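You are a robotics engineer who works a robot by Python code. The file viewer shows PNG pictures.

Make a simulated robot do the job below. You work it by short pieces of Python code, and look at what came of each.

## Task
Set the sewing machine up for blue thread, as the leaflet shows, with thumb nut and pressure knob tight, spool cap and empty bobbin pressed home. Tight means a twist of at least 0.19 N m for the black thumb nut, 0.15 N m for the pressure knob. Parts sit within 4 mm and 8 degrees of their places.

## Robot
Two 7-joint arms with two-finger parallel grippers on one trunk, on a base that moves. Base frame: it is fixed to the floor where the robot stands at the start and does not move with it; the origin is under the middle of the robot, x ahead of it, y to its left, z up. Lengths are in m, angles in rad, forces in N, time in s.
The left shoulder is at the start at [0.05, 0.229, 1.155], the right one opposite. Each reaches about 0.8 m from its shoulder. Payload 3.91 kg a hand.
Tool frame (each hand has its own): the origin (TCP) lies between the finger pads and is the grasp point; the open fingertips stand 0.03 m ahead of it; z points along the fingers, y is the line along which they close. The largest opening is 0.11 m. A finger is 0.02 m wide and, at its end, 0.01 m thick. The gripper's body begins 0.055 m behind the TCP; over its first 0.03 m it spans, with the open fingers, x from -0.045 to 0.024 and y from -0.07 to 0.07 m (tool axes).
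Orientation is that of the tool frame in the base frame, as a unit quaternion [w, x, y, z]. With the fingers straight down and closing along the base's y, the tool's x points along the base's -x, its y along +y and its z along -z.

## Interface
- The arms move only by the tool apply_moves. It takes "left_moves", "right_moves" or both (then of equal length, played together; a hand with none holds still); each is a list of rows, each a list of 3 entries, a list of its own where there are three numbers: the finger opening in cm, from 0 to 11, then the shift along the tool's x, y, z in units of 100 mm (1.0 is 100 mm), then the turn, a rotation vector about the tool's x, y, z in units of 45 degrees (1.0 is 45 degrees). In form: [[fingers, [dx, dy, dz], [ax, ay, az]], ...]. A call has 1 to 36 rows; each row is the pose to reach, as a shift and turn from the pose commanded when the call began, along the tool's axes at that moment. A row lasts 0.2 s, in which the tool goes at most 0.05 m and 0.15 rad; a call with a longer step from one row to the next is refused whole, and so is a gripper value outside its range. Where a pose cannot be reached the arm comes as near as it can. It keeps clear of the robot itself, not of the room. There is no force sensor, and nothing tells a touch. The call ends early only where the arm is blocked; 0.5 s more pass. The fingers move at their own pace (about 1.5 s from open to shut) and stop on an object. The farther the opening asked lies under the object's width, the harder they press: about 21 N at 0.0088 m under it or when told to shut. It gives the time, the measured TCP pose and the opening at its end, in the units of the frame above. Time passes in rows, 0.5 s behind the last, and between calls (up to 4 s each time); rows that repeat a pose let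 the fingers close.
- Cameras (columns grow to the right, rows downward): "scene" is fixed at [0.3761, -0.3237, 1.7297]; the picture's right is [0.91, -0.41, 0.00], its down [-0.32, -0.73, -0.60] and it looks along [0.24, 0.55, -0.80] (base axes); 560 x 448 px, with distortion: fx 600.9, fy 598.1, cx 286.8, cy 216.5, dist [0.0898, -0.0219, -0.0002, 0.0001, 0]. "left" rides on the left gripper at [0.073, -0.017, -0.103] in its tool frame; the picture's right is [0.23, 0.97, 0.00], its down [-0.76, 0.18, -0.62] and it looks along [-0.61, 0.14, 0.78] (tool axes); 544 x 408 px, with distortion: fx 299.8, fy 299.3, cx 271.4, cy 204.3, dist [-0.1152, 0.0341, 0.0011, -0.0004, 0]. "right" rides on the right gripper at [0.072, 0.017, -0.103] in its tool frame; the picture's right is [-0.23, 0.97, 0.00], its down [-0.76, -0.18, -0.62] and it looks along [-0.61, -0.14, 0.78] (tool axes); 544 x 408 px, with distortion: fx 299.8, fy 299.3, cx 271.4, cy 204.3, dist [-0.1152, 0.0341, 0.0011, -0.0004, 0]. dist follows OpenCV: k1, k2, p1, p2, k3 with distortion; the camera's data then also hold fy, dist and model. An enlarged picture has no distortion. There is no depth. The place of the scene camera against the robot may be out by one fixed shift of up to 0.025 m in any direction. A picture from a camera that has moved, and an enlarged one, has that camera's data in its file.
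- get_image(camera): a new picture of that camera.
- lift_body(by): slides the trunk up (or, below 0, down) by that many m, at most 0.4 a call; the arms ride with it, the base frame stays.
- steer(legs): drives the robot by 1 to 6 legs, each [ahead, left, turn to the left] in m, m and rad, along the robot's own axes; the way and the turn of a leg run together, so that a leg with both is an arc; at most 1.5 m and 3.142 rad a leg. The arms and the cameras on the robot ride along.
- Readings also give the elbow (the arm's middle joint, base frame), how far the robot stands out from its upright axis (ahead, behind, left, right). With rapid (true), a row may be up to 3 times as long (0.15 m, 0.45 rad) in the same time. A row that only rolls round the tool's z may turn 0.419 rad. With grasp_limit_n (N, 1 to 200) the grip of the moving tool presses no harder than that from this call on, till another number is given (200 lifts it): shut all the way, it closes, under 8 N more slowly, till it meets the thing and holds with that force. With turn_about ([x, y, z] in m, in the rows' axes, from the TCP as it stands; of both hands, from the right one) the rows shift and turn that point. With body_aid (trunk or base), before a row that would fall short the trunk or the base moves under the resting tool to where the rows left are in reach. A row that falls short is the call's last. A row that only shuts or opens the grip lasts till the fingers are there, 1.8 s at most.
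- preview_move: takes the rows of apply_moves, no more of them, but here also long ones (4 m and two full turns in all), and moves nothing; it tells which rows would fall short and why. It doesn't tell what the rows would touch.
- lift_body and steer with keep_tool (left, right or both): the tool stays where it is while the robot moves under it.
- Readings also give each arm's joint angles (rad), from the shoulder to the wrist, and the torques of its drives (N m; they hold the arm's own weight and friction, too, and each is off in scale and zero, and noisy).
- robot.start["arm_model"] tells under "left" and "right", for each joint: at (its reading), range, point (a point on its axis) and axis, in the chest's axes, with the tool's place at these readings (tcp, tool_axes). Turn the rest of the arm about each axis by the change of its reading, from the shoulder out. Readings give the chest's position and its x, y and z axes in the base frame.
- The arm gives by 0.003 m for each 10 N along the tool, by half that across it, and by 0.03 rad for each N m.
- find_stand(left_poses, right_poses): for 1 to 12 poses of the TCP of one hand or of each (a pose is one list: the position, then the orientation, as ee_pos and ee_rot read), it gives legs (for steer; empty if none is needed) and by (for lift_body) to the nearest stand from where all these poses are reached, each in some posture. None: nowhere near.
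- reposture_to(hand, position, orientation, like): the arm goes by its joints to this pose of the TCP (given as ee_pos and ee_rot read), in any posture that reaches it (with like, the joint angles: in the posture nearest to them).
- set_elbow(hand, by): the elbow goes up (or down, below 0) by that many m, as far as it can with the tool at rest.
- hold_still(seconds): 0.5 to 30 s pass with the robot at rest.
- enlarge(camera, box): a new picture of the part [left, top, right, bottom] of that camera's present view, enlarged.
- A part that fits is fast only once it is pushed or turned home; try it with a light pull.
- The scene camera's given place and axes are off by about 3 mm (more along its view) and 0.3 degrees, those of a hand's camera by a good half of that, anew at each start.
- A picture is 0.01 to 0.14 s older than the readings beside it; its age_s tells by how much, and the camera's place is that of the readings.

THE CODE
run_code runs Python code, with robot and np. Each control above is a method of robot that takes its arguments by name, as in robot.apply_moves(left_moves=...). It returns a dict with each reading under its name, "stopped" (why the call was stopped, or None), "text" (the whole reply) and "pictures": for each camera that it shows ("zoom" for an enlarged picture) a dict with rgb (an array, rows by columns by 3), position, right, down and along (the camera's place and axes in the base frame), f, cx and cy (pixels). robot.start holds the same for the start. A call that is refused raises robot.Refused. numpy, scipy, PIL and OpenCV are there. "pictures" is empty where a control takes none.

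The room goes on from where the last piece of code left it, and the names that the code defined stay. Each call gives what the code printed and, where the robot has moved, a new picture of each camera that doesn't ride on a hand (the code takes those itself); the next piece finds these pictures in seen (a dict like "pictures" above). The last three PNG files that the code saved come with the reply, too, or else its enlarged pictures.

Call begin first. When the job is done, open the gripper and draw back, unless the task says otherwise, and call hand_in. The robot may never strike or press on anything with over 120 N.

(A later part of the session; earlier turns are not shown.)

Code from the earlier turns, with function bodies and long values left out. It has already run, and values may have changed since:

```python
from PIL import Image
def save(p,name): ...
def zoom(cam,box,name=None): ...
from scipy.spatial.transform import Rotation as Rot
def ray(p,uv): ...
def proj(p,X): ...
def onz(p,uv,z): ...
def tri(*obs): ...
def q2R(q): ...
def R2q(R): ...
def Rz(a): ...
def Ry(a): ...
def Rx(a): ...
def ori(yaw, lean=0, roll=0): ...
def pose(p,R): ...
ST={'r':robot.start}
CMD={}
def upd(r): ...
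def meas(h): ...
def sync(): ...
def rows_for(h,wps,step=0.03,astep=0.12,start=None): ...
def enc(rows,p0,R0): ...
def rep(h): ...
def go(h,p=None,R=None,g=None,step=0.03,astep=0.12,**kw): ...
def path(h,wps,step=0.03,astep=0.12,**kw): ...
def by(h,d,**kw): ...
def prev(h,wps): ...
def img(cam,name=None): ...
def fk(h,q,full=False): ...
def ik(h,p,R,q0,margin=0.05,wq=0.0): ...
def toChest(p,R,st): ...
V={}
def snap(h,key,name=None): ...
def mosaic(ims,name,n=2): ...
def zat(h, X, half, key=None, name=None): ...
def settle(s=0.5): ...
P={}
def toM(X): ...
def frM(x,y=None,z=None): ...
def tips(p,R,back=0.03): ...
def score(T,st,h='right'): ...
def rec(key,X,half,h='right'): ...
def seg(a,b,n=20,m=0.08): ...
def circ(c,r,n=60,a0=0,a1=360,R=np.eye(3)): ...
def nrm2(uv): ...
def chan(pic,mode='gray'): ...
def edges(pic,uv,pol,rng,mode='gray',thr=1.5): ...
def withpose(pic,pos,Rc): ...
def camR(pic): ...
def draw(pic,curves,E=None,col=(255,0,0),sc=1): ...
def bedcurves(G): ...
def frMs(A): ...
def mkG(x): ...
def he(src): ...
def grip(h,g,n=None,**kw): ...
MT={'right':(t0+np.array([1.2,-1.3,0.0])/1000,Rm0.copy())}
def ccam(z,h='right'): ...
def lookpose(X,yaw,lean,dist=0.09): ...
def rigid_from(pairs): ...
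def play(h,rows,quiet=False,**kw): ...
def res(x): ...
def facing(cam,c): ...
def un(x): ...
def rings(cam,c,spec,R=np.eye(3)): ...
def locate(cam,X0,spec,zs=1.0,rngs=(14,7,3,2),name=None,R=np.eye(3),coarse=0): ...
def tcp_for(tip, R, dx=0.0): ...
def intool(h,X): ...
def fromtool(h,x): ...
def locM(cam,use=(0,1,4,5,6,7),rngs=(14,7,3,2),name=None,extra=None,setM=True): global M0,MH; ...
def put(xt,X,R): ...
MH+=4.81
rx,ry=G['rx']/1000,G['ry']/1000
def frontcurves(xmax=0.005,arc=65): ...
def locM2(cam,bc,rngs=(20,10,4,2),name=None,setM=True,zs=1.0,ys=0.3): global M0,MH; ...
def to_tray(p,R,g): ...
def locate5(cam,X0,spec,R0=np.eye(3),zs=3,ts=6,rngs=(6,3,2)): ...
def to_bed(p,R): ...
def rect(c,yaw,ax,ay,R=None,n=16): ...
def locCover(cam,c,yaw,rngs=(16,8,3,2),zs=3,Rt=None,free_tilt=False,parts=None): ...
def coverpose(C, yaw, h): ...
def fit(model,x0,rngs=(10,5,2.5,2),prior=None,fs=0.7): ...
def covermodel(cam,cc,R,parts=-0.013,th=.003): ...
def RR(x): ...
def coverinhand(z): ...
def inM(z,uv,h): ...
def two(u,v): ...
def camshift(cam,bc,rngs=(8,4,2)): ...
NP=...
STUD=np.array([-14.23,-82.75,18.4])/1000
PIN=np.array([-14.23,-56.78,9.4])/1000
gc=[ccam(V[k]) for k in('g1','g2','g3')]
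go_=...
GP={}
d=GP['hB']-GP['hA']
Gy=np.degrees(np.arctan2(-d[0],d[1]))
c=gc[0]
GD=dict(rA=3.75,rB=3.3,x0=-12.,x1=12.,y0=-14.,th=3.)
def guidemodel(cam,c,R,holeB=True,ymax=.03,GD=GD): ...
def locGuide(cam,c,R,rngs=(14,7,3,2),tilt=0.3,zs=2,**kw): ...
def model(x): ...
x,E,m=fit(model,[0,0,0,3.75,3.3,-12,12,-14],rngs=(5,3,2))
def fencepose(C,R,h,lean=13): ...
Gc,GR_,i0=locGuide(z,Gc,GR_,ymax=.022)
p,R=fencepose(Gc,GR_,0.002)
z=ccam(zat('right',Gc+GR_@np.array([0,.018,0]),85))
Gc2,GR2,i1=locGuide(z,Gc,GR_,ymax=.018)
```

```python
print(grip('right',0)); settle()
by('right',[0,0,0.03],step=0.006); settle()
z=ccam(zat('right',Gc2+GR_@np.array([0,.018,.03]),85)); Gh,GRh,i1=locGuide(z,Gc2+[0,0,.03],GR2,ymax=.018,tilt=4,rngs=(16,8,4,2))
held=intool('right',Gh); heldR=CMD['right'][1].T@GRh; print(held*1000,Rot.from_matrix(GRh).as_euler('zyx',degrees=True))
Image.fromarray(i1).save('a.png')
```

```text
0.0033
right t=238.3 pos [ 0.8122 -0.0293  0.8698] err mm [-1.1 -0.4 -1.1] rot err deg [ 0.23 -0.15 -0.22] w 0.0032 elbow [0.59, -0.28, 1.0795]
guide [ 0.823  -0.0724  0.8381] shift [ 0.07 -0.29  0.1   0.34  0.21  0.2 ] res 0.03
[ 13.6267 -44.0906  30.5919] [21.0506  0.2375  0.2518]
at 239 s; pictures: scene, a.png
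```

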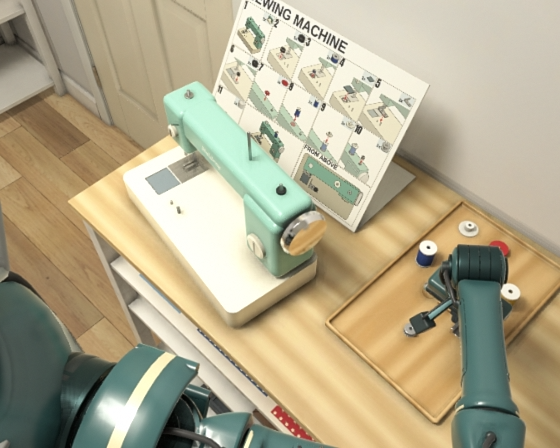

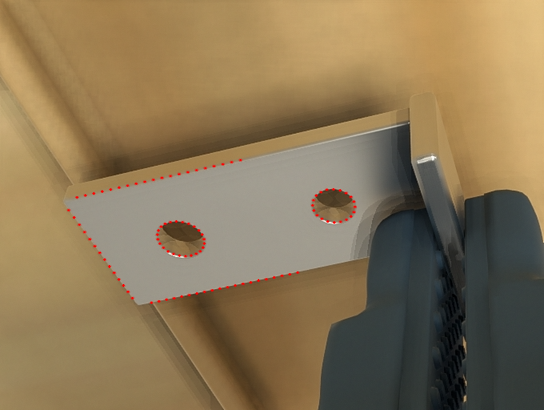

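```python
def guidepose(h,dxy=(0,0)):
    R=Rz(MH)@heldR.T; return put(held,frM(STUD[0]+dxy[0],STUD[1]+dxy[1],h),R),R
p,R=guidepose(0.06); to_bed(p,R)
p,R=guidepose(0.045); go('right',p,R,step=0.005); settle()
def recesscurves(xr,xl): return [(seg([-rx,-ry,0],[-rx,ry,0],24),1),(seg([xr,-ry,0],[-rx,-ry,0],12),1),(seg([-rx,ry,0],[xl,ry,0],12),1)]
z=ccam(zat('right',frM(-.005,0,0),75)); i0=locM2(z,recesscurves(0.01,0.022),rngs=(24,10,4,2))
z2=ccam(zat('right',frM(-.014,-.07,.025),85)); Gh,GRh,i1=locGuide(z2,fromtool('right',held),CMD['right'][1]@heldR,ymax=.018,tilt=2,rngs=(4,2))
i1=draw(dict(z2,rgb=i1),[circ(frM(STUD),.002,12),circ(frM(PIN),.0012,8),circ(frM(*STUD[:2],0),.003,12),circ(frM(*PIN[:2],0),.0025,12)],col=(0,0,255))
mosaic([i0,i1,img('right')],'a.png')
```

```text
right t=247.8 pos [0.4701 0.3954 0.9485] err mm [ 0.2 -1.3 -0. ] rot err deg [0.   0.23 0.08] w 0.0032 elbow [0.5397, 0.1127, 1.1832]
right t=248.8 pos [0.4698 0.3957 0.9335] err mm [-0.1 -1.  -0. ] rot err deg [0.   0.23 0.08] w 0.0032 elbow [0.5435, 0.1173, 1.1749]
machine shift mm,deg [ 0.14 -0.48  0.64  0.11] -> [0.4692 0.4355 0.8565] 12.75 res 0.01 
guide [0.474  0.3519 0.8999] shift [ 0.72 -0.17 -0.97 -0.18  0.9  -0.15] res 0.18
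at 249 s; pictures: scene, a.png
```

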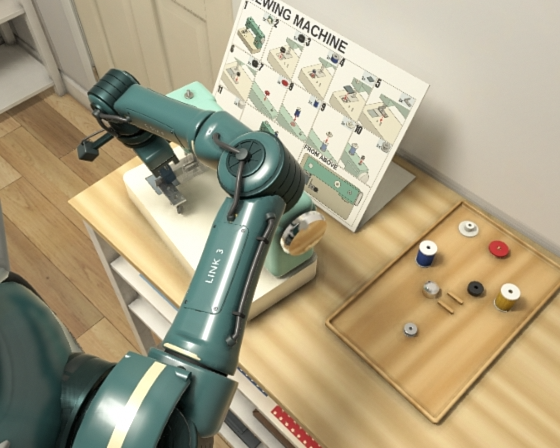

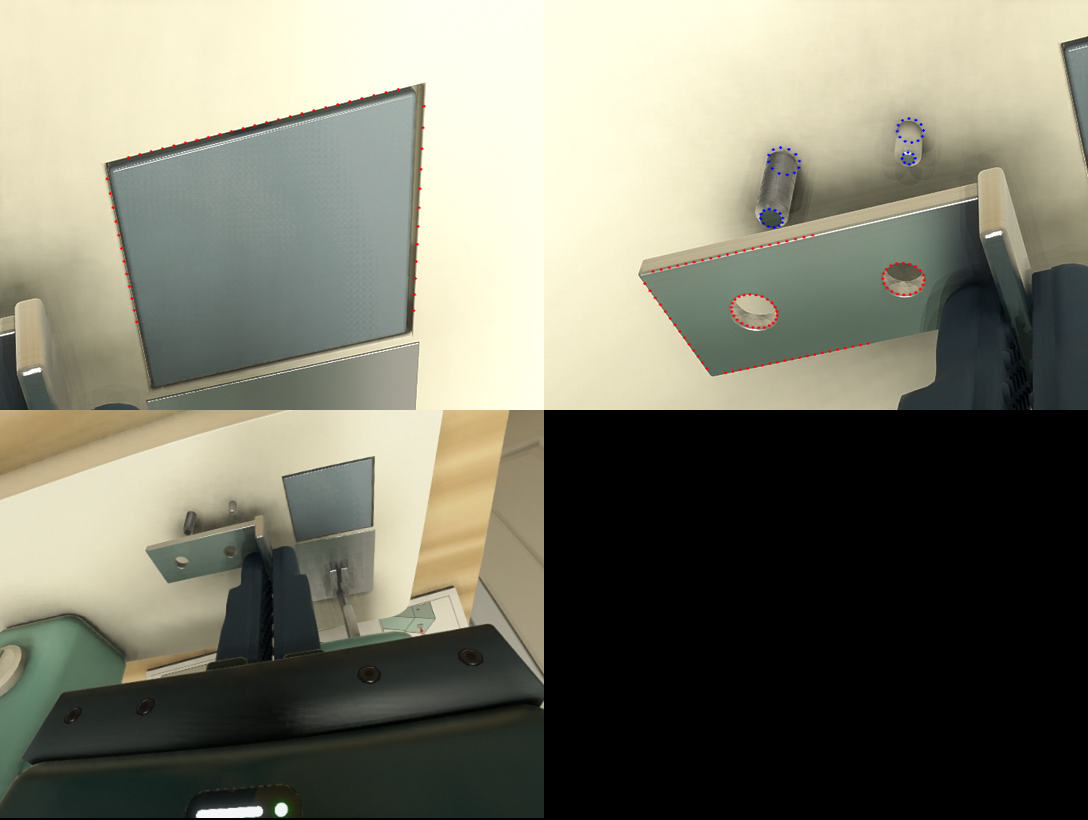

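```python
C=fromtool('right',held); R=CMD['right'][1]@heldR
z2=ccam(zat('right',C+R@np.array([0,.012,0]),56))
Image.fromarray(draw(z2,[k[1] for k in guidemodel(z2,C,R,ymax=.018)],sc=2)).save('a.png')
```

```text
at 249 s; pictures: a.png
```

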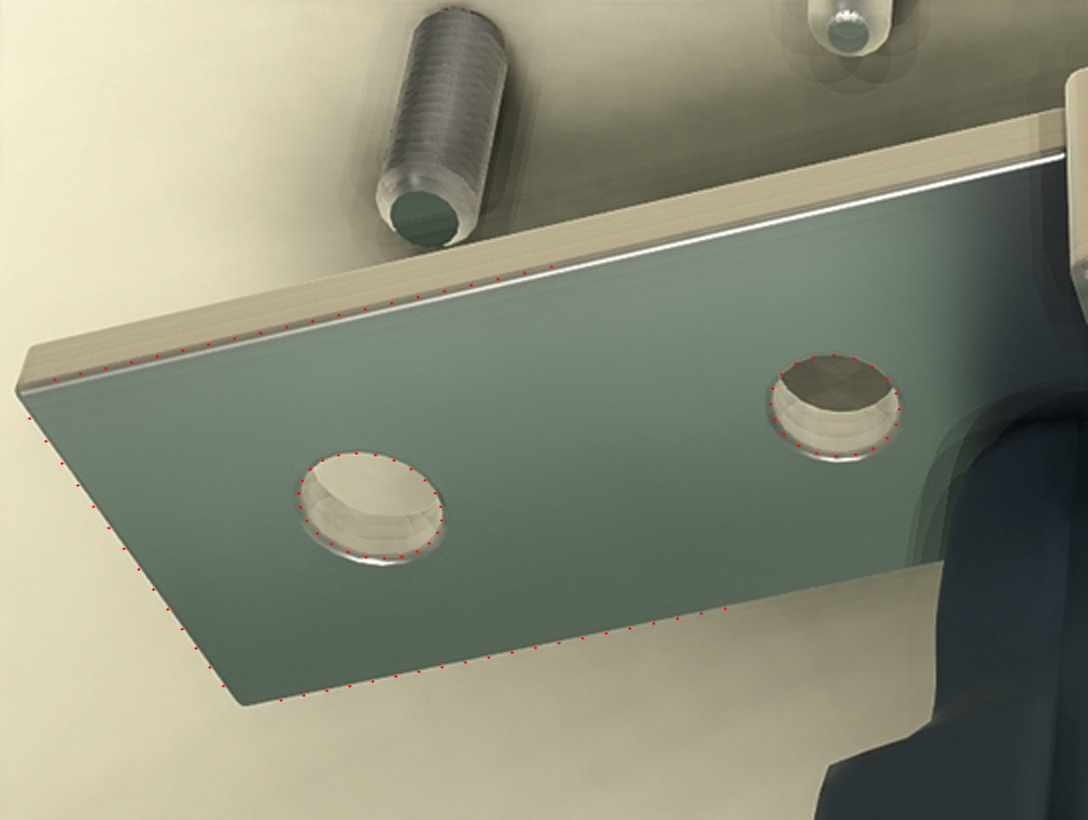

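```python
def servoGuide(h,n=4,tol=0.3,up=0.008):
    for it in range(n):
        p,R=guidepose(h); path('right',[(p+[0,0,up],R),(p,R)],step=0.003,quiet=True); settle()
        z=ccam(zat('right',frM(-.005,0,0),80)); i0=locM2(z,recesscurves(-0.005,0.022),rngs=(14,7,3,2))
        C=fromtool('right',held); R=CMD['right'][1]@heldR; eA=(toM(C)-STUD)*1000; eB=(toM(C+R@np.array([0,.026,0]))-PIN)*1000; print('A',eA.round(2),'B',eB.round(2))
        if max(np.abs(eA[:2]).max(),np.abs(eB[:2]).max())<tol: break
    return i0
i0=servoGuide(0.0235)
z2=ccam(zat('right',frM(-.014,-.07,.02),60))
mosaic([i0,draw(z2,[circ(frM(STUD),.002,12),circ(frM(*STUD[:2],0),.003,12),circ(frM(*PIN[:2],0),.0025,12)],col=(0,0,255))],'a.png')
```

```text
machine shift mm,deg [-0.34  0.01  0.22  0.04] -> [0.4689 0.4355 0.8567] 12.8 res 0.03 
A [ 0.26 -0.07  4.88] B [ 0.28 -0.04 13.88]
at 252 s; pictures: scene, a.png
```

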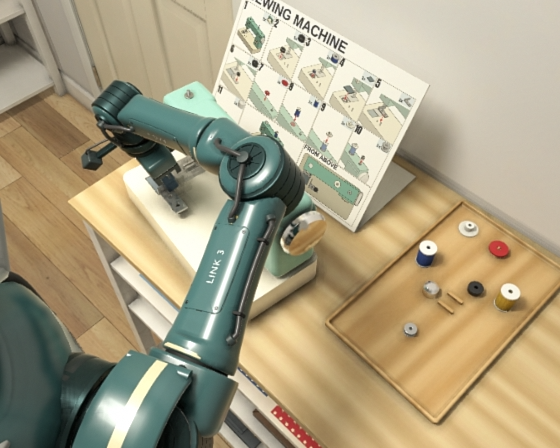

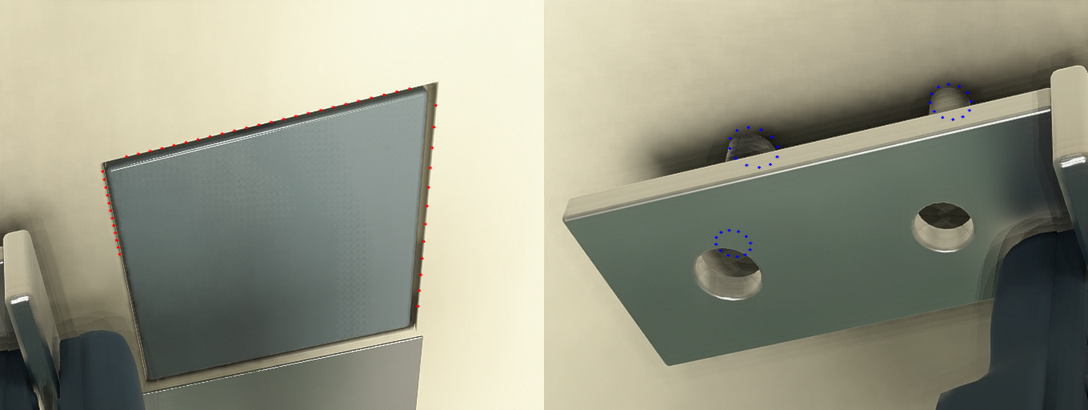

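```python
pg,Rg=guidepose(0.0235,(-0.0001,-0.0002)); ims=[]
for h in(0.0184,0.0135):
    go('right',pg+[0,0,h-0.0235],Rg,step=0.002,quiet=True); settle(); rep('right')
    z=ccam(zat('right',frM(-.005,0,0),80)); locM2(z,recesscurves(-0.005,0.022),rngs=(14,7,3,2))
    C=fromtool('right',held); R=CMD['right'][1]@heldR; print('A',((toM(C)-STUD)*1000).round(2),'B',((toM(C+R@np.array([0,.026,0]))-PIN)*1000).round(2))
    z2=ccam(zat('right',C+R@np.array([0,.012,0]),56)); ims.append(draw(z2,[k[1] for k in guidemodel(z2,C,R,ymax=.018)]))
    if (meas('right')[0]-CMD['right'][0])[2]>0.002: break
mosaic(ims,'a.png')
```

```text
right t=253.1 pos [0.4698 0.3951 0.9082] err mm [ 0.  -0.9  0.4] rot err deg [ 0.    0.23 -0.07] w 0.0032 elbow [0.5488, 0.1205, 1.1639]
machine shift mm,deg [-0.47 -0.5  -0.21  0.08] -> [0.4684 0.435  0.8565] 12.88 res 0.04 
A [0.35 0.21 0.21] B [0.38 0.24 9.21]
right t=254.5 pos [0.4703 0.3962 0.9014] err mm [ 0.5  0.2 -1.5] rot err deg [ 0.    0.23 -0.07] w 0.0032 elbow [0.5446, 0.1216, 1.1616]
machine shift mm,deg [0.73 0.73 0.69 0.05] -> [0.4691 0.4357 0.8572] 12.93 res 0.01 
A [-0.61 -0.33 -5.37] B [-0.55 -0.3   3.63]
at 255 s; pictures: scene, a.png
```

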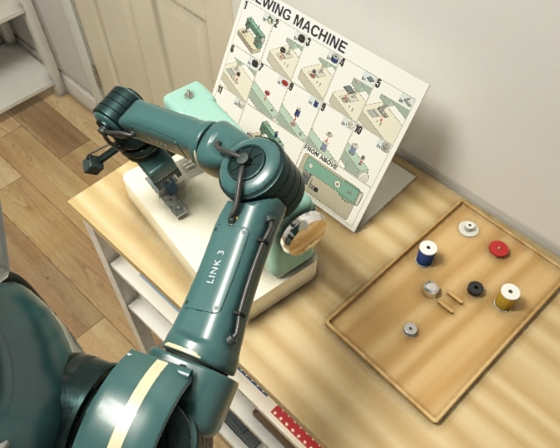

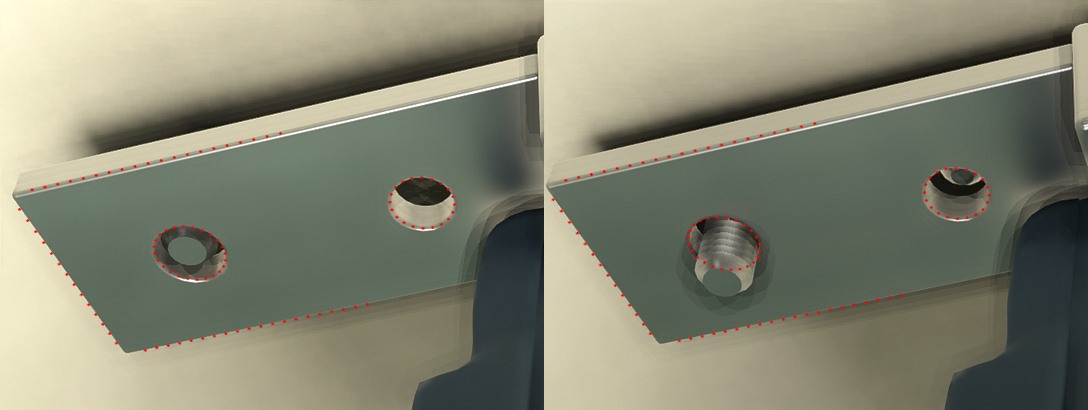

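```python
ims=[]; off=Rz(MH)@np.array([.0003,.0002,0])
for h in(0.008,0.0036):
    go('right',pg+off+[0,0,h-0.0235],Rg,step=0.002,quiet=True); settle(); rep('right')
    z=ccam(zat('right',frM(-.005,0,0),80)); locM2(z,recesscurves(-0.01,0.022),rngs=(14,7,3,2))
    C=fromtool('right',held); R=CMD['right'][1]@heldR; print('A',((toM(C)-STUD)*1000).round(2),'B',((toM(C+R@np.array([0,.026,0]))-PIN)*1000).round(2),'top z',toM(C)[2]*1000)
    z2=ccam(zat('right',C+R@np.array([0,.012,0]),56)); ims.append(draw(z2,[k[1] for k in guidemodel(z2,C,R,ymax=.018)]))
    if (meas('right')[0]-CMD['right'][0])[2]>0.002: break
mosaic(ims,'a.png')
```

```text
right t=256.0 pos [0.4708 0.3962 0.8958] err mm [ 0.8 -0.1 -1.6] rot err deg [ 0.    0.23 -0.07] w 0.0032 elbow [0.5454, 0.1236, 1.1564]
machine shift mm,deg [ 0.04  0.06 -0.33 -0.02] -> [0.4692 0.4358 0.8569] 12.91 res 0.00 
A [ -0.33  -0.18 -10.55] B [-0.28 -0.15 -1.55] top z 7.853493526942423
right t=257.4 pos [0.4705 0.3945 0.8935] err mm [ 0.5 -1.8  0.5] rot err deg [ 0.02  0.11 -0.06] w 0.0032 elbow [0.546, 0.1238, 1.1568]
machine shift mm,deg [ 0.28  0.89 -1.86  0.01] -> [0.4695 0.4367 0.855 ] 12.92 res 0.04 
A [ -0.82  -0.98 -13.09] B [-0.76 -0.95 -4.09] top z 5.314918237615428
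at 257 s; pictures: scene, a.png
```

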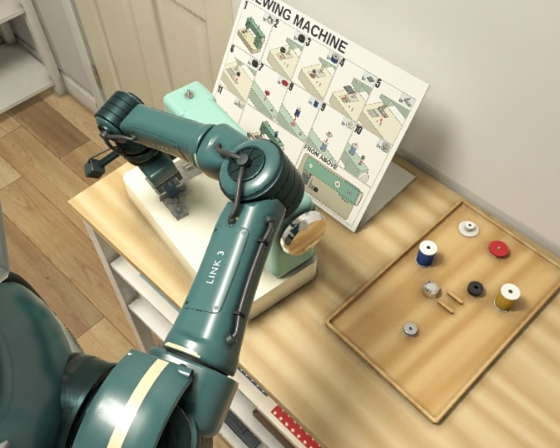

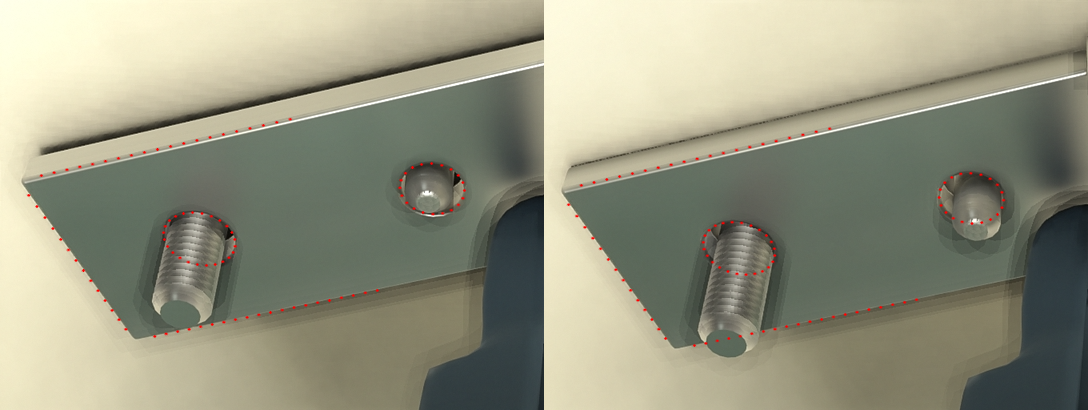

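```python
by('right',[0,0,0.0008],quiet=True); print(grip('right',1.3)); settle()
by('right',[0,0,0.028],step=0.006)
Xp=frM(-.014,-.07,.008)
p,R=lookpose(Xp,MH,35,0.075); path('right',[(CMD['right'][0]+Rz(MH)@np.array([-.02,-.01,.01]),CMD['right'][1],8),(p,R,8)],step=0.012); settle()
z=ccam(zat('right',frM(0,-.035,0),130)); i0=locM2(z,frontcurves(0.023)[:2]+[(seg([-rx,ry,0],[-.008,ry,0],12),1)]+NP,rngs=(14,7,3,2))
z2=ccam(zat('right',Xp,65)); Gh,GRh,i1=locGuide(z2,frM(*STUD[:2],.004),Rz(MH),holeB=False,tilt=3,rngs=(8,4,2)); print(toM(Gh)*1000)
mosaic([i0,i1,z2],'a.png')
```

```text
0.013
right t=260.7 pos [0.4719 0.395  0.9215] err mm [ 1.9 -1.3 -0.3] rot err deg [ 0.02  0.11 -0.06] w 0.0134 elbow [0.5467, 0.1154, 1.1682]
right t=262.5 pos [0.4211 0.3525 0.9171] err mm [ 1.1 -1.  -0.5] rot err deg [ 0.03 -0.01 -0.03] w 0.0802 elbow [0.497, 0.1362, 1.2108]
machine shift mm,deg [-0.53 -1.23  1.55 -0.29] -> [0.4689 0.4354 0.8566] 12.64 res 0.01 
guide [0.4751 0.3512 0.8593] shift [ 1.96 -0.41 -1.26  0.42 -0.59  0.35] res 0.10
[-12.4037 -83.581    2.7433]
at 263 s; pictures: scene, a.png
```

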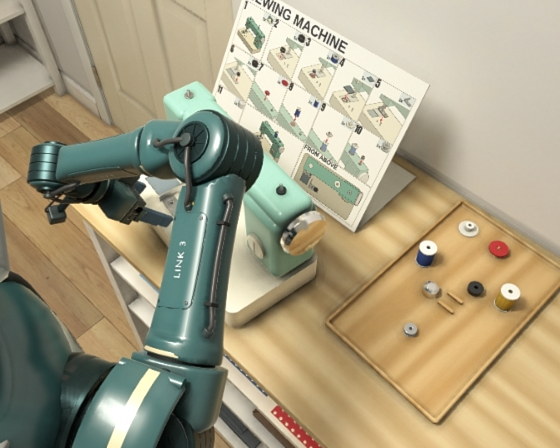

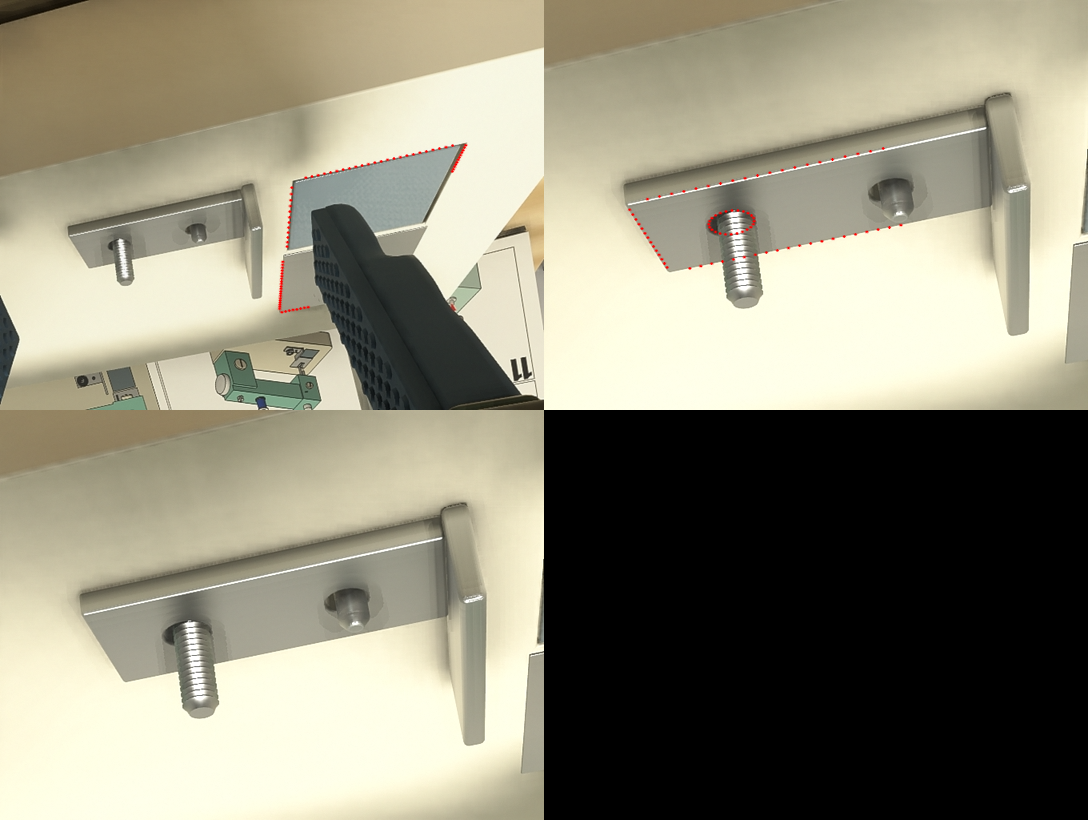

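```python
Xn=np.array([0.888,0.025,0.815])
go('right',frM(-.06,-.06,.10),ori(13,20),step=0.015,quiet=True)
p,R=lookpose(Xn,13,0,0.10); prev('right',[([0.62,0.06,1.13],ori(13,13)),(p,R),(Xn+[0,0,.022],ori(13,0))])
to_tray(p,R,10); rec('n1',Xn,46); rec('n1w',Xn,140); print(ST['r']['right_joint angles'])
p,R=lookpose(Xn,13,28,0.11); go('right',p,R,step=0.015); settle(); rec('n2',Xn,46); rec('n2w',Xn,140)
p,R=lookpose(Xn,-40,10,0.105); go('right',p,R,step=0.015); settle(); rec('n3',Xn,46); rec('n3w',Xn,140)
mosaic([V[k+s] for k in('n1','n2','n3') for s in('','w')],'a.png')
```

```text
every row is in reach
right t=273.1 pos [0.8756 0.0196 0.9152] err mm [-0.7 -2.7  0.2] rot err deg [-0.1  -0.13  0.21] w 0.1002 elbow [0.6394, -0.1695, 1.1155]
[1.813, 1.091, -1.899, 1.054, -1.422, 1.525, -2.621]
right t=274.5 pos [0.8285 0.0112 0.9068] err mm [1.1 0.2 0.3] rot err deg [-0.16  0.02 -0.02] w 0.1002 elbow [0.5957, -0.2717, 1.0913]
right t=277.3 pos [0.8647 0.0436 0.9162] err mm [-0.3 -0.7 -0.1] rot err deg [ 0.19  0.15 -0.39] w 0.1002 elbow [0.643, -0.1599, 1.1223]
at 278 s; pictures: scene, a.png
```

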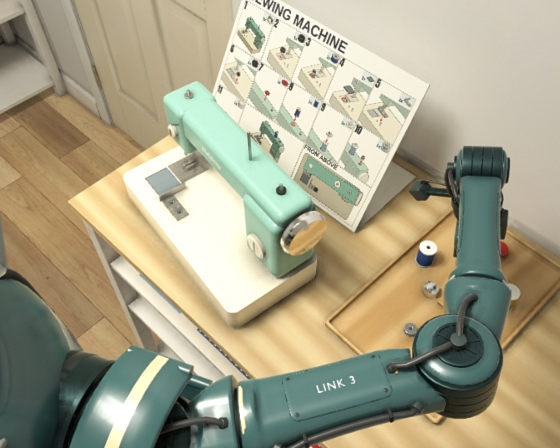

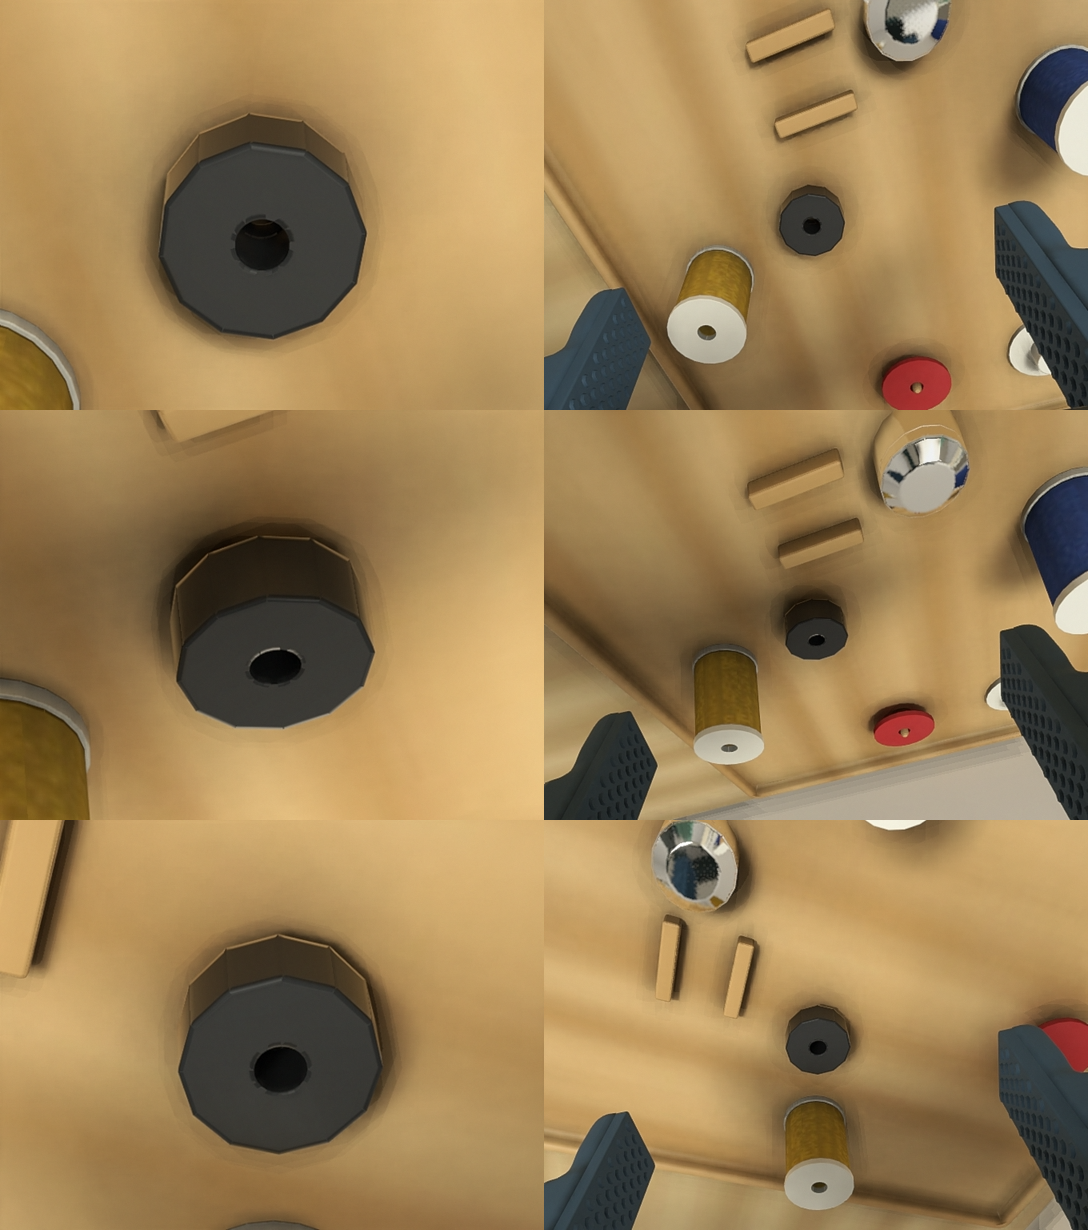

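```python
nc=[ccam(V[k]) for k in('n1','n2','n3')]
Xn,e=tri(*zip(nc,[(262,243),(275,255),(281,248)])); print(Xn,e*1000)
print('yspool',tri(*zip([ccam(V[k+'w']) for k in('n1','n2','n3')],[(163,332),(185,338),(275,368)])))
print('knob top',tri(*zip([ccam(V[k+'w']) for k in('n1','n2','n3')],[(369,17),(385,80),(147,53)])))
print('felt',tri(*zip([ccam(V[k+'w']) for k in('n1','n2')],[(373,387),(360,321)])))
vv=[onz(nc[0],uv,Xn[2]) for uv in[(366,233),(160,247),(273,339),(251,142)]]
for v in vv: d=v-Xn; print(np.linalg.norm(d)*1000,np.degrees(np.arctan2(d[1],d[0])))
def poly(cam,c,R,r,dz,a0,a1,N=12,n=6):
    # sides whose outward normal lies a0..a1 degrees from the direction to the camera; vertices at multiples of 360/N in frame R
    d=R.T@(cam['position']-c); a=np.degrees(np.arctan2(d[1],d[0])); out=[]
    for i in range(N):
        m=((i+.5)*360/N-a-a0)%360
        if m<=a1-a0:
            t0_,t1_=np.radians([i*360/N,(i+1)*360/N])
            out.append(seg(c+R@np.array([r*np.cos(t0_),r*np.sin(t0_),dz]),c+R@np.array([r*np.cos(t1_),r*np.sin(t1_),dz]),n,.2))
    return out
d=vv[0]-Xn; Ny=np.degrees(np.arctan2(d[1],d[0]))%30
for c in nc: chan(c)
def model(x):
    c=Xn+x[:3]/1000; R=Rz(Ny+x[3]); L=[]
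    for j,cam in enumerate(nc):
        cam=withpose(cam,cam['position']+x[7+3*j:10+3*j]/1000,camR(cam))
        L+=[(cam,s,0) for s in poly(cam,c,R,x[4]/1000,0,95,265)]+[(cam,s,0) for s in poly(cam,c,R,x[4]/1000,-x[5]/1000,-65,65)]+[(cam,circ(c,x[6]/1000,24),0)]
    return L
x,E,m=fit(model,np.r_[0,0,0,0,12.2,10,3.2,np.zeros(9)],rngs=(8,4,2),prior=lambda x:x[7:]/.7); print(x,m)
L=model(x); mosaic([draw(L[[i for i,l in enumerate(L) if l[0]['rgb'] is c['rgb']][0]][0],[l[1] for l in L if l[0]['rgb'] is c['rgb']]) for c in nc],'a.png')
Xn=Xn+x[:3]/1000; Ny+=x[3]; NUT=dict(r=x[4]/1000,h=x[5]/1000,rh=x[6]/1000); print(Xn,Ny)
```

```text
[0.8892 0.0232 0.8182] [0.6033 0.3779 0.3709]
yspool (array([ 0.9185, -0.0167,  0.8486]), array([0.0008, 0.0005, 0.0006]))
knob top (array([0.8192, 0.0526, 0.8257]), array([0.0015, 0.0007, 0.0009]))
felt (array([0.975 , 0.0755, 0.8149]), array([0.0003, 0.0003]))
13.344063614850848 94.3134257500532
12.056598704172794 -86.31581636222317
13.439306989940311 8.627659235099532
12.444760552540842 -176.25864416060094
[-0.6345  0.3005  1.9841  2.4543 12.749   9.6018  3.3089 -0.4613 -0.2067  0.3954  2.6294  0.9272 -0.3386  0.1763 -0.0273 -0.0105] 0.18660560299406712
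[0.8885 0.0235 0.8201] 6.767696964798766
at 278 s; pictures: a.png
```

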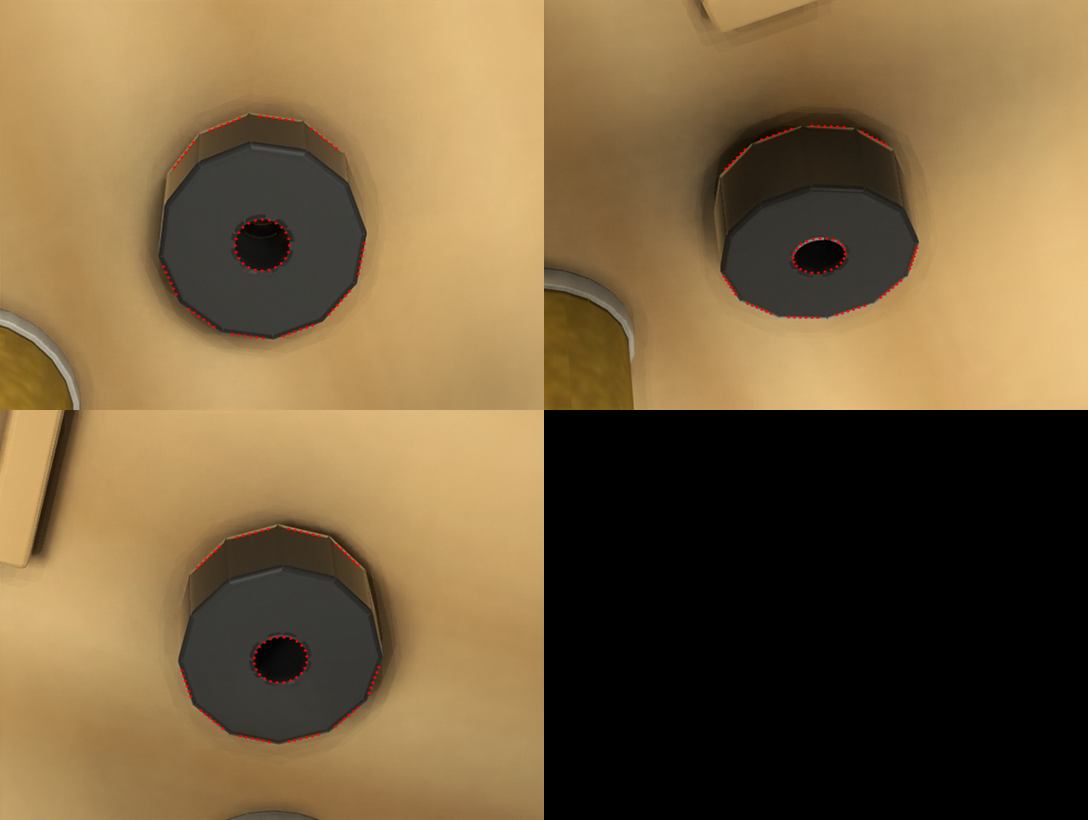

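```python
NUT=dict(r=.01295,h=.0098,rh=.00336)
def nutmodel(cam,c,R,held=False,hole=True):
    L=[(cam,s,0) for s in (poly(cam,c,R,NUT['r'],0,95,265) if not held else poly(cam,c,R,NUT['r'],0,125,235))]+[(cam,s,0) for s in poly(cam,c,R,NUT['r'],-NUT['h'],-62,62)]
    if hole: L.append((cam,circ(c,NUT['rh'],24,R=R),0))
    return L
def locNut(cam,c,R,rngs=(16,8,4,2),tilt=0.3,zs=2,**kw):
    f=lambda x:(c+x[:3]/1000,R@Rot.from_rotvec(np.radians(x[3:6])).as_matrix())
    x,E,m=fit(lambda x:nutmodel(cam,*f(x),**kw),np.zeros(6),rngs=rngs,prior=lambda x:np.r_[x[2]/zs,x[3:5]/tilt])
    C,R2=f(x); print('nut',C,'shift',x.round(2),'res %.2f'%m); return C,R2,draw(cam,[k[1] for k in nutmodel(cam,C,R2,**kw)])
Xn=np.array([0.8895,0.0235,0.8175]); Rn=Rz(Ny); Rg=ori(Ny+15-30,0)
go('right',tcp_for(Xn+[0,0,.045],Rg),Rg,g=3.4,step=0.012,quiet=True); grip('right',3.4)
go('right',tcp_for(Xn+[0,0,.018],Rg),Rg,step=0.008); settle()
z=ccam(zat('right',Xn,46)); Xn,Rn,i0=locNut(z,Xn,Rn,rngs=(24,12,6,3,2))
mosaic([i0,img('right')],'a.png')
```

```text
right t=280.8 pos [0.8884 0.0228 0.8667] err mm [-1.1 -0.7  1.2] rot err deg [ 0.01  0.11 -0.14] w 0.0339 elbow [0.6461, -0.1485, 1.094]
nut [0.8901 0.023  0.817 ] shift [ 0.58 -0.5  -0.45 -0.13 -0.16  0.1 ] res 0.23
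at 281 s; pictures: scene, a.png
```

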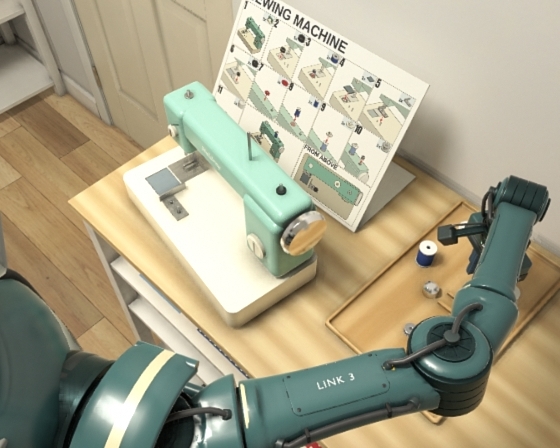

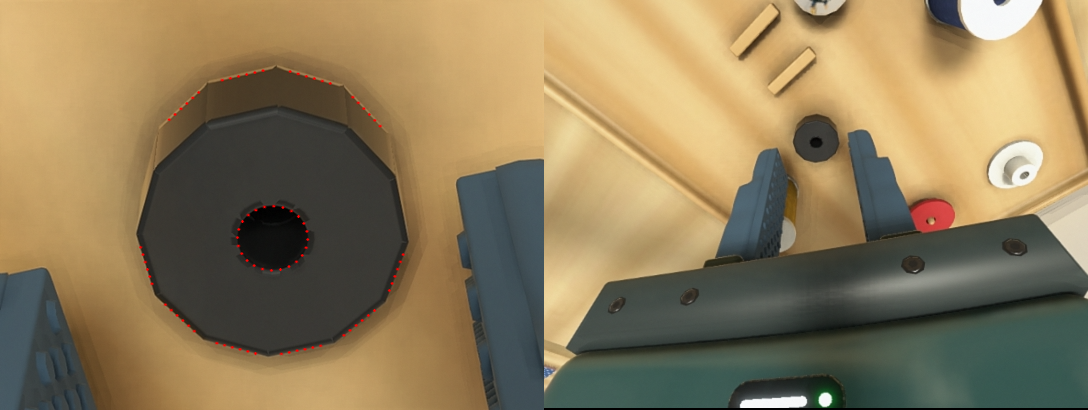

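```python
go('right',tcp_for(Xn+[0,0,-.005],Rg),Rg,step=0.005); settle()
z=ccam(zat('right',Xn,46)); Xn2,Rn2,i0=locNut(z,Xn,Rn,held=True); e=intool('right',Xn2)*1000; print('nut in tool',e)
if abs(e[0])>0.4 or abs(e[1])>0.8 or abs(e[2]-25)>0.7:
    path('right',[(tcp_for(Xn2+[0,0,.004],Rg),Rg),(tcp_for(Xn2+[0,0,-.005],Rg),Rg)],step=0.004); settle()
    z=ccam(zat('right',Xn2,46)); Xn2,Rn2,i0=locNut(z,Xn2,Rn2,held=True); print('nut in tool',intool('right',Xn2)*1000)
print(grip('right',0)); settle()
by('right',[0,0,0.025],step=0.006); settle()
z=ccam(zat('right',Xn2+[0,0,.025],46)); Xh,Rh,i1=locNut(z,Xn2+[0,0,.025],Rn2,held=True,tilt=3)
held=intool('right',Xh); heldR=CMD['right'][1].T@Rh; print(held*1000)
mosaic([i0,i1],'a.png')
```

```text
right t=282.6 pos [0.8889 0.0223 0.8419] err mm [-1.2 -0.7 -0.1] rot err deg [ 0.01  0.11 -0.14] w 0.0339 elbow [0.6473, -0.1443, 1.0855]
nut [0.8905 0.0232 0.8179] shift [ 0.41  0.18  0.81 -0.08 -0.    0.06] res 0.22
nut in tool [-0.3822  0.2385 24.1852]
right t=284.7 pos [0.8902 0.0241 0.8415] err mm [-0.3  0.9 -1.4] rot err deg [ 0.01  0.11 -0.14] w 0.0339 elbow [0.645, -0.1454, 1.0822]
nut [0.8901 0.0221 0.8179] shift [-0.42 -1.11 -0.01 -0.03 -0.03 -0.13] res 0.22
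nut in tool [ 0.2605 -1.1592 25.0077]
0.024
right t=287.6 pos [0.891  0.0231 0.8666] err mm [ 0.5 -0.1 -1.3] rot err deg [ 0.01  0.11 -0.14] w 0.0237 elbow [0.6452, -0.1502, 1.0935]
nut [0.8902 0.023  0.843 ] shift [ 0.13  0.89  0.1   0.26 -0.1  -0.4 ] res 0.18
[ 0.2571 -0.2589 24.9118]
at 288 s; pictures: scene, a.png
```

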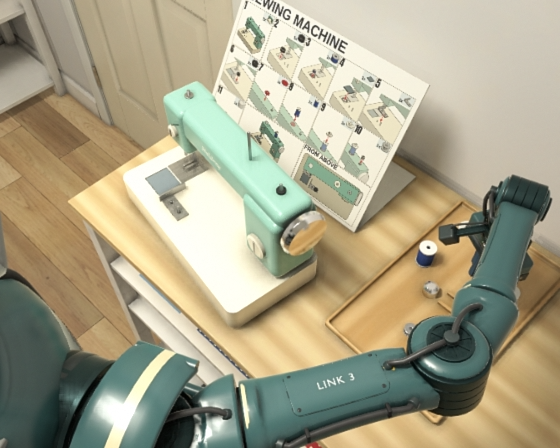

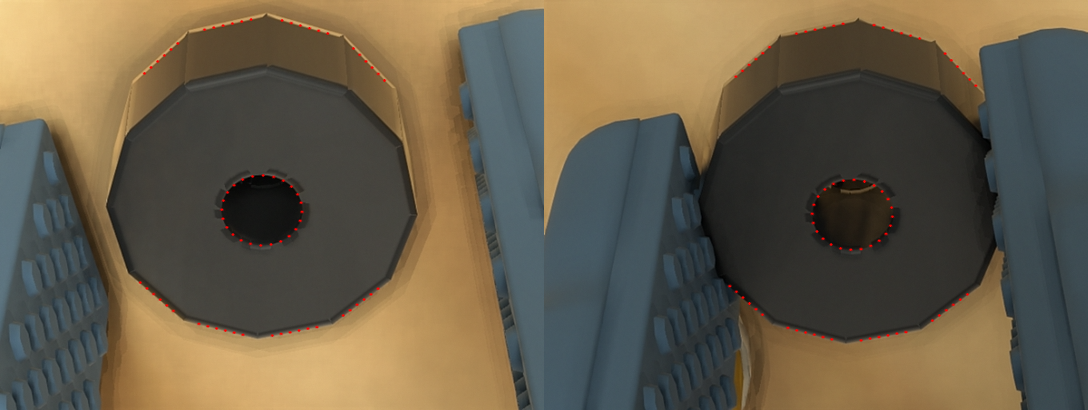

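```python
Rv=ori(MH,0)
to_bed(put(held,frM(-.045,-.083,.06),Rv),Rv)
print(ST['r']['text'])
def lookat(h,campos,target,up_deg=14):
    # tool pose that puts camera h at campos with target up_deg above the picture centre, picture upside-down as usual
    t,Rm=MT[h]; d=np.array(target)-campos; d/=np.linalg.norm(d)
    yaw=np.degrees(np.arctan2(d[1],d[0])); pitch=np.degrees(np.arcsin(-d[2]))-up_deg
    al=Rz(yaw)@np.array([np.cos(np.radians(pitch)),0,-np.sin(np.radians(pitch))]); ri=Rz(yaw)@np.array([0,1.,0]); dn=np.cross(al,ri)
    Rc=np.stack([ri,dn,al],1); R=Rc@Rm.T; return np.array(campos)-R@t,R
kl=['b1','b2','b3','b4','b5']
u,_,vt=np.linalg.svd(np.mean([V[k]['tR'].T@camR(V[k]) for k in kl],0)); MT['left']=(np.mean([V[k]['tR'].T@(V[k]['position']-V[k]['tp']) for k in kl],0),u@vt)
for cp in[(-.06,.30,.13),(-.15,.28,.12),(-.22,.22,.12)]:
    p,R=lookat('left',frM(cp),frM(-.014,-.083,.05)); print(cp,p,toM(p),R[:,2]); prev('left',[(p,R)])
```

```text
right t=297.8 pos [0.443  0.3456 0.9403] err mm [-0.4  0.7 -1.2] rot err deg [ 0.01 -0.11 -0.01] w 0.0237 elbow [0.5822, 0.0809, 1.1727]
clock: 297.8
left_ee_pos: [0.0592, 0.5202, 1.1783]
left_ee_rot: [0.002, -0.393, 0.92, 0.0]
left_gripper_width: 0.11
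left_joint angles: [0.218, 2.161, 0.278, 1.782, 2.283, -1.881, 0.349]
left_joint torques: [4.49, 9.12, 4.47, -3.22, 0.0, -0.03, 0.03]
left_elbow: [-0.1857, 0.3816, 1.2628]
right_ee_pos: [0.443, 0.3456, 0.9403]
right_ee_rot: [0.001, -0.11, 0.994, 0.0]
right_gripper_width: 0.0237
right_joint angles: [1.869, 0.222, -1.798, 1.585, -1.281, 1.414, -1.251]
right_joint torques: [12.3, -0.36, 6.67, -2.55, -0.07, -0.3, 0.04]
right_elbow: [0.5822, 0.0809, 1.1727]
trunk travel left (down, up): [-0.306, 0.197]
robot x, y, heading: [0.1404, 0.0265, 0.805]
stands out: [0.492, 0.295, 0.554, 0.339]
chest position: [0.1419, 0.0234, 1.0866]
chest axes: [[0.6926, 0.7213, 0.0], [-0.7213, 0.6926, 0.0], [0.0, 0.0, 1.0]]
(-0.06, 0.3, 0.13) [0.3862 0.5948 0.986 ] [-0.0459  0.1736  0.1295] [ 0.2692 -0.7598 -0.5918]
left hand would fall short: row 1 (row 1: joint 1, 5 at its end (1 is at the shoulder); short by 0.06 m and 0.367 rad; another posture of the arm reaches the last pose; with body_aid the robot looks for a place from which the rows are in reach)
(-0.15, 0.28, 0.12) [0.33   0.5688 0.9793] [-0.1064  0.1605  0.1227] [ 0.4496 -0.6871 -0.5708]
left hand would fall short: row 1 (row 1: joint 1, 5 at its end (1 is at the shoulder); short by 0.019 m and 0.122 rad; another posture of the arm reaches the last pose; with body_aid the robot looks for a place from which the rows are in reach)
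(-0.22, 0.22, 0.12) [0.2982 0.5142 0.978 ] [-0.1494  0.1142  0.1215] [ 0.595  -0.5573 -0.5791]
every row is in reach
at 298 s; pictures: scene
```

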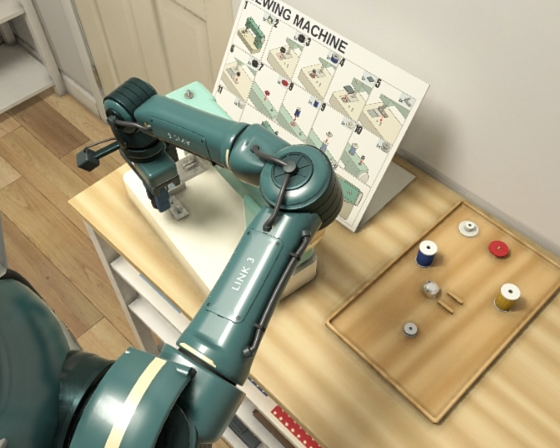

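```python
CMD['left']=meas('left')
p,R=lookat('left',frM(-.23,.21,.075),frM(-.014,-.083,.05),up_deg=12); print(toM(p),R[:,2])
wps=[([0.18,0.53,1.10],ori(0,25)),(p+[-.03,.02,.04],R),(p,R)]; prev('left',wps)
path('left',wps,step=0.02); settle(); print(ST['r']['left_joint angles'])
snap('left','o1'); z=zat('left',frM(-.02,-.07,.07),110)
mosaic([V['o1']['rgb'][::-1,::-1],z['rgb'][::-1,::-1]],'a.png')
```

```text
[-0.1557  0.1075  0.0873] [ 0.6509 -0.5646 -0.5075]
every row is in reach
near joint limit 5 [-1.098  2.011  0.815  1.719  2.882 -0.946 -1.861]
left t=302.2 pos [0.2924 0.5066 0.9438] err mm [-1.   0.4 -0.1] rot err deg [-0.08 -0.19 -0.29] w 0.11 elbow [-0.0946, 0.5096, 1.1372]
[-1.098, 2.011, 0.815, 1.721, 2.88, -0.944, -1.859]
at 303 s; pictures: scene, a.png
```

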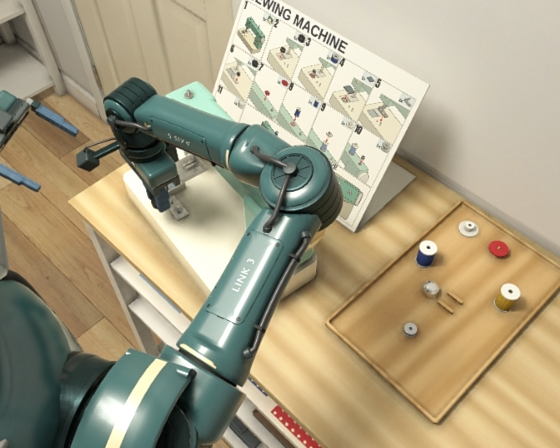

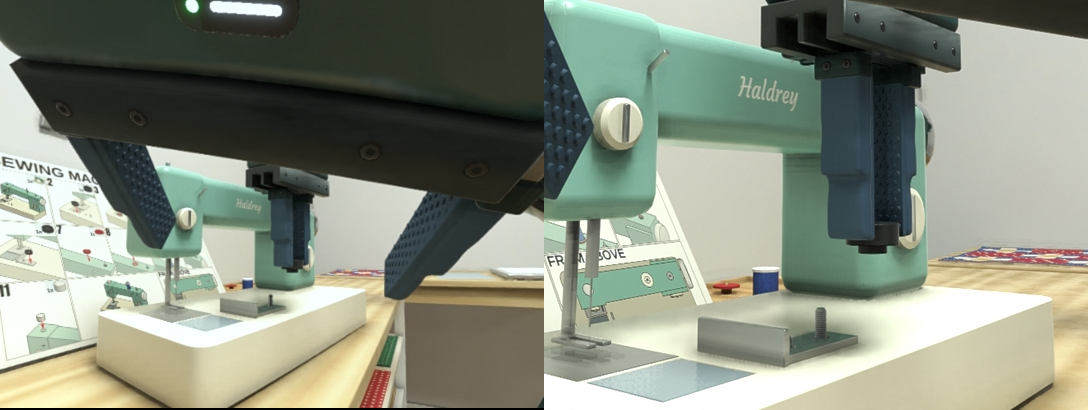

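```python
def unflip(pic,uv): H,W=pic['rgb'].shape[:2]; return (W-1-uv[0],H-1-uv[1])
zr=CMD['right'][0][2]+0.055
for uv in[(341,55),(417,71),(218,46)]:
    o,d=ray(z,unflip(z,uv)); 
    for xt in(0.024,-0.024):
        p,R=CMD['right']; s_=(xt-R[:,0]@(o-p))/(R[:,0]@d); print(uv,xt,(R.T@(o+s_*d-p)*1000).round(1))
# machine arm front face: the lettering, from two earlier views
Mold=np.mean([P[k] for k in('FR','FL','BL','BR')],0); Mold[2]=.855
X,e=tri((V['h1z'],(84,215)),(V['h2z'],(112,160)),(V['h3z'],(97,256))); print('letter H',Rz(13.1).T@(X-Mold)*1000,e*1000)
zs=zat('scene',CMD['right'][0]+[0,0,.12],70); save(zs,'a.png')
```

```text
(341, 55) 0.024 [ 24.   26.6 -49.3]
(341, 55) -0.024 [-24.  -51.9 -66.7]
(417, 71) 0.024 [ 24.  -50.1 -52.4]
(417, 71) -0.024 [ -24.  -151.3  -70.6]
(218, 46) 0.024 [ 24.  108.8 -40. ]
(218, 46) -0.024 [-24.   54.4 -54.6]
letter H [ 48.2868 -91.2511 134.9526] [1.5183 0.6987 1.0723]
at 303 s; pictures: a.png
```

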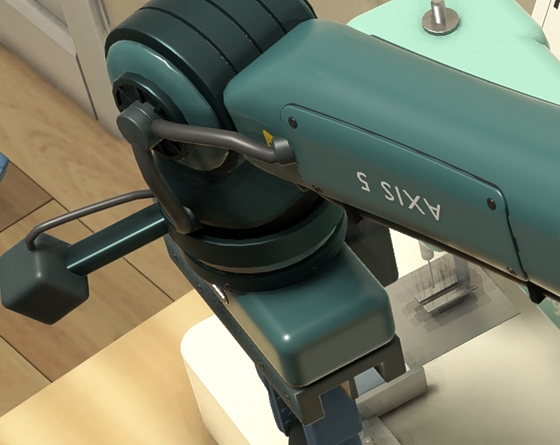

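```python
def nutpose(h,yr,dxy=(0,0)):
    R=ori(MH+yr,0); return put(held,frM(STUD[0]+dxy[0],STUD[1]+dxy[1],h),R),R
p,R=nutpose(0.06,45,(-.03,0)); go('right',p,R,step=0.01,quiet=True)
p,R=nutpose(0.062,45); go('right',p,R,step=0.006,quiet=True)
p,R=nutpose(0.052,45); go('right',p,R,step=0.004); settle()
BC45=recesscurves(0.022,0.022)
z=ccam(zat('right',frM(0.01,-.0,0),80)); i0=locM2(z,BC45,rngs=(24,10,4,2),ys=.2)
z2=ccam(zat('right',frM(-.014,-.083,.022),50))
i1=draw(z2,[circ(frM(STUD),.002,12),circ(frM(*STUD[:2],.004),.003,12),circ(frM(PIN),.0012,8)],col=(0,0,255))
zl=zat('left',frM(-.014,-.083,.03),46)
mosaic([i0,i1,img('right'),zl['rgb'][::-1,::-1]],'a.png')
```

```text
right t=306.8 pos [0.472  0.3525 0.9339] err mm [-1.1  0.6  0.4] rot err deg [ 0.21 -0.15  0.  ] w 0.0237 elbow [0.5894, 0.0767, 1.1511]
machine shift mm,deg [ 0.41 -0.15 -0.95  0.09] -> [0.4693 0.4353 0.8556] 12.73 res 0.01
at 307 s; pictures: scene, a.png
```

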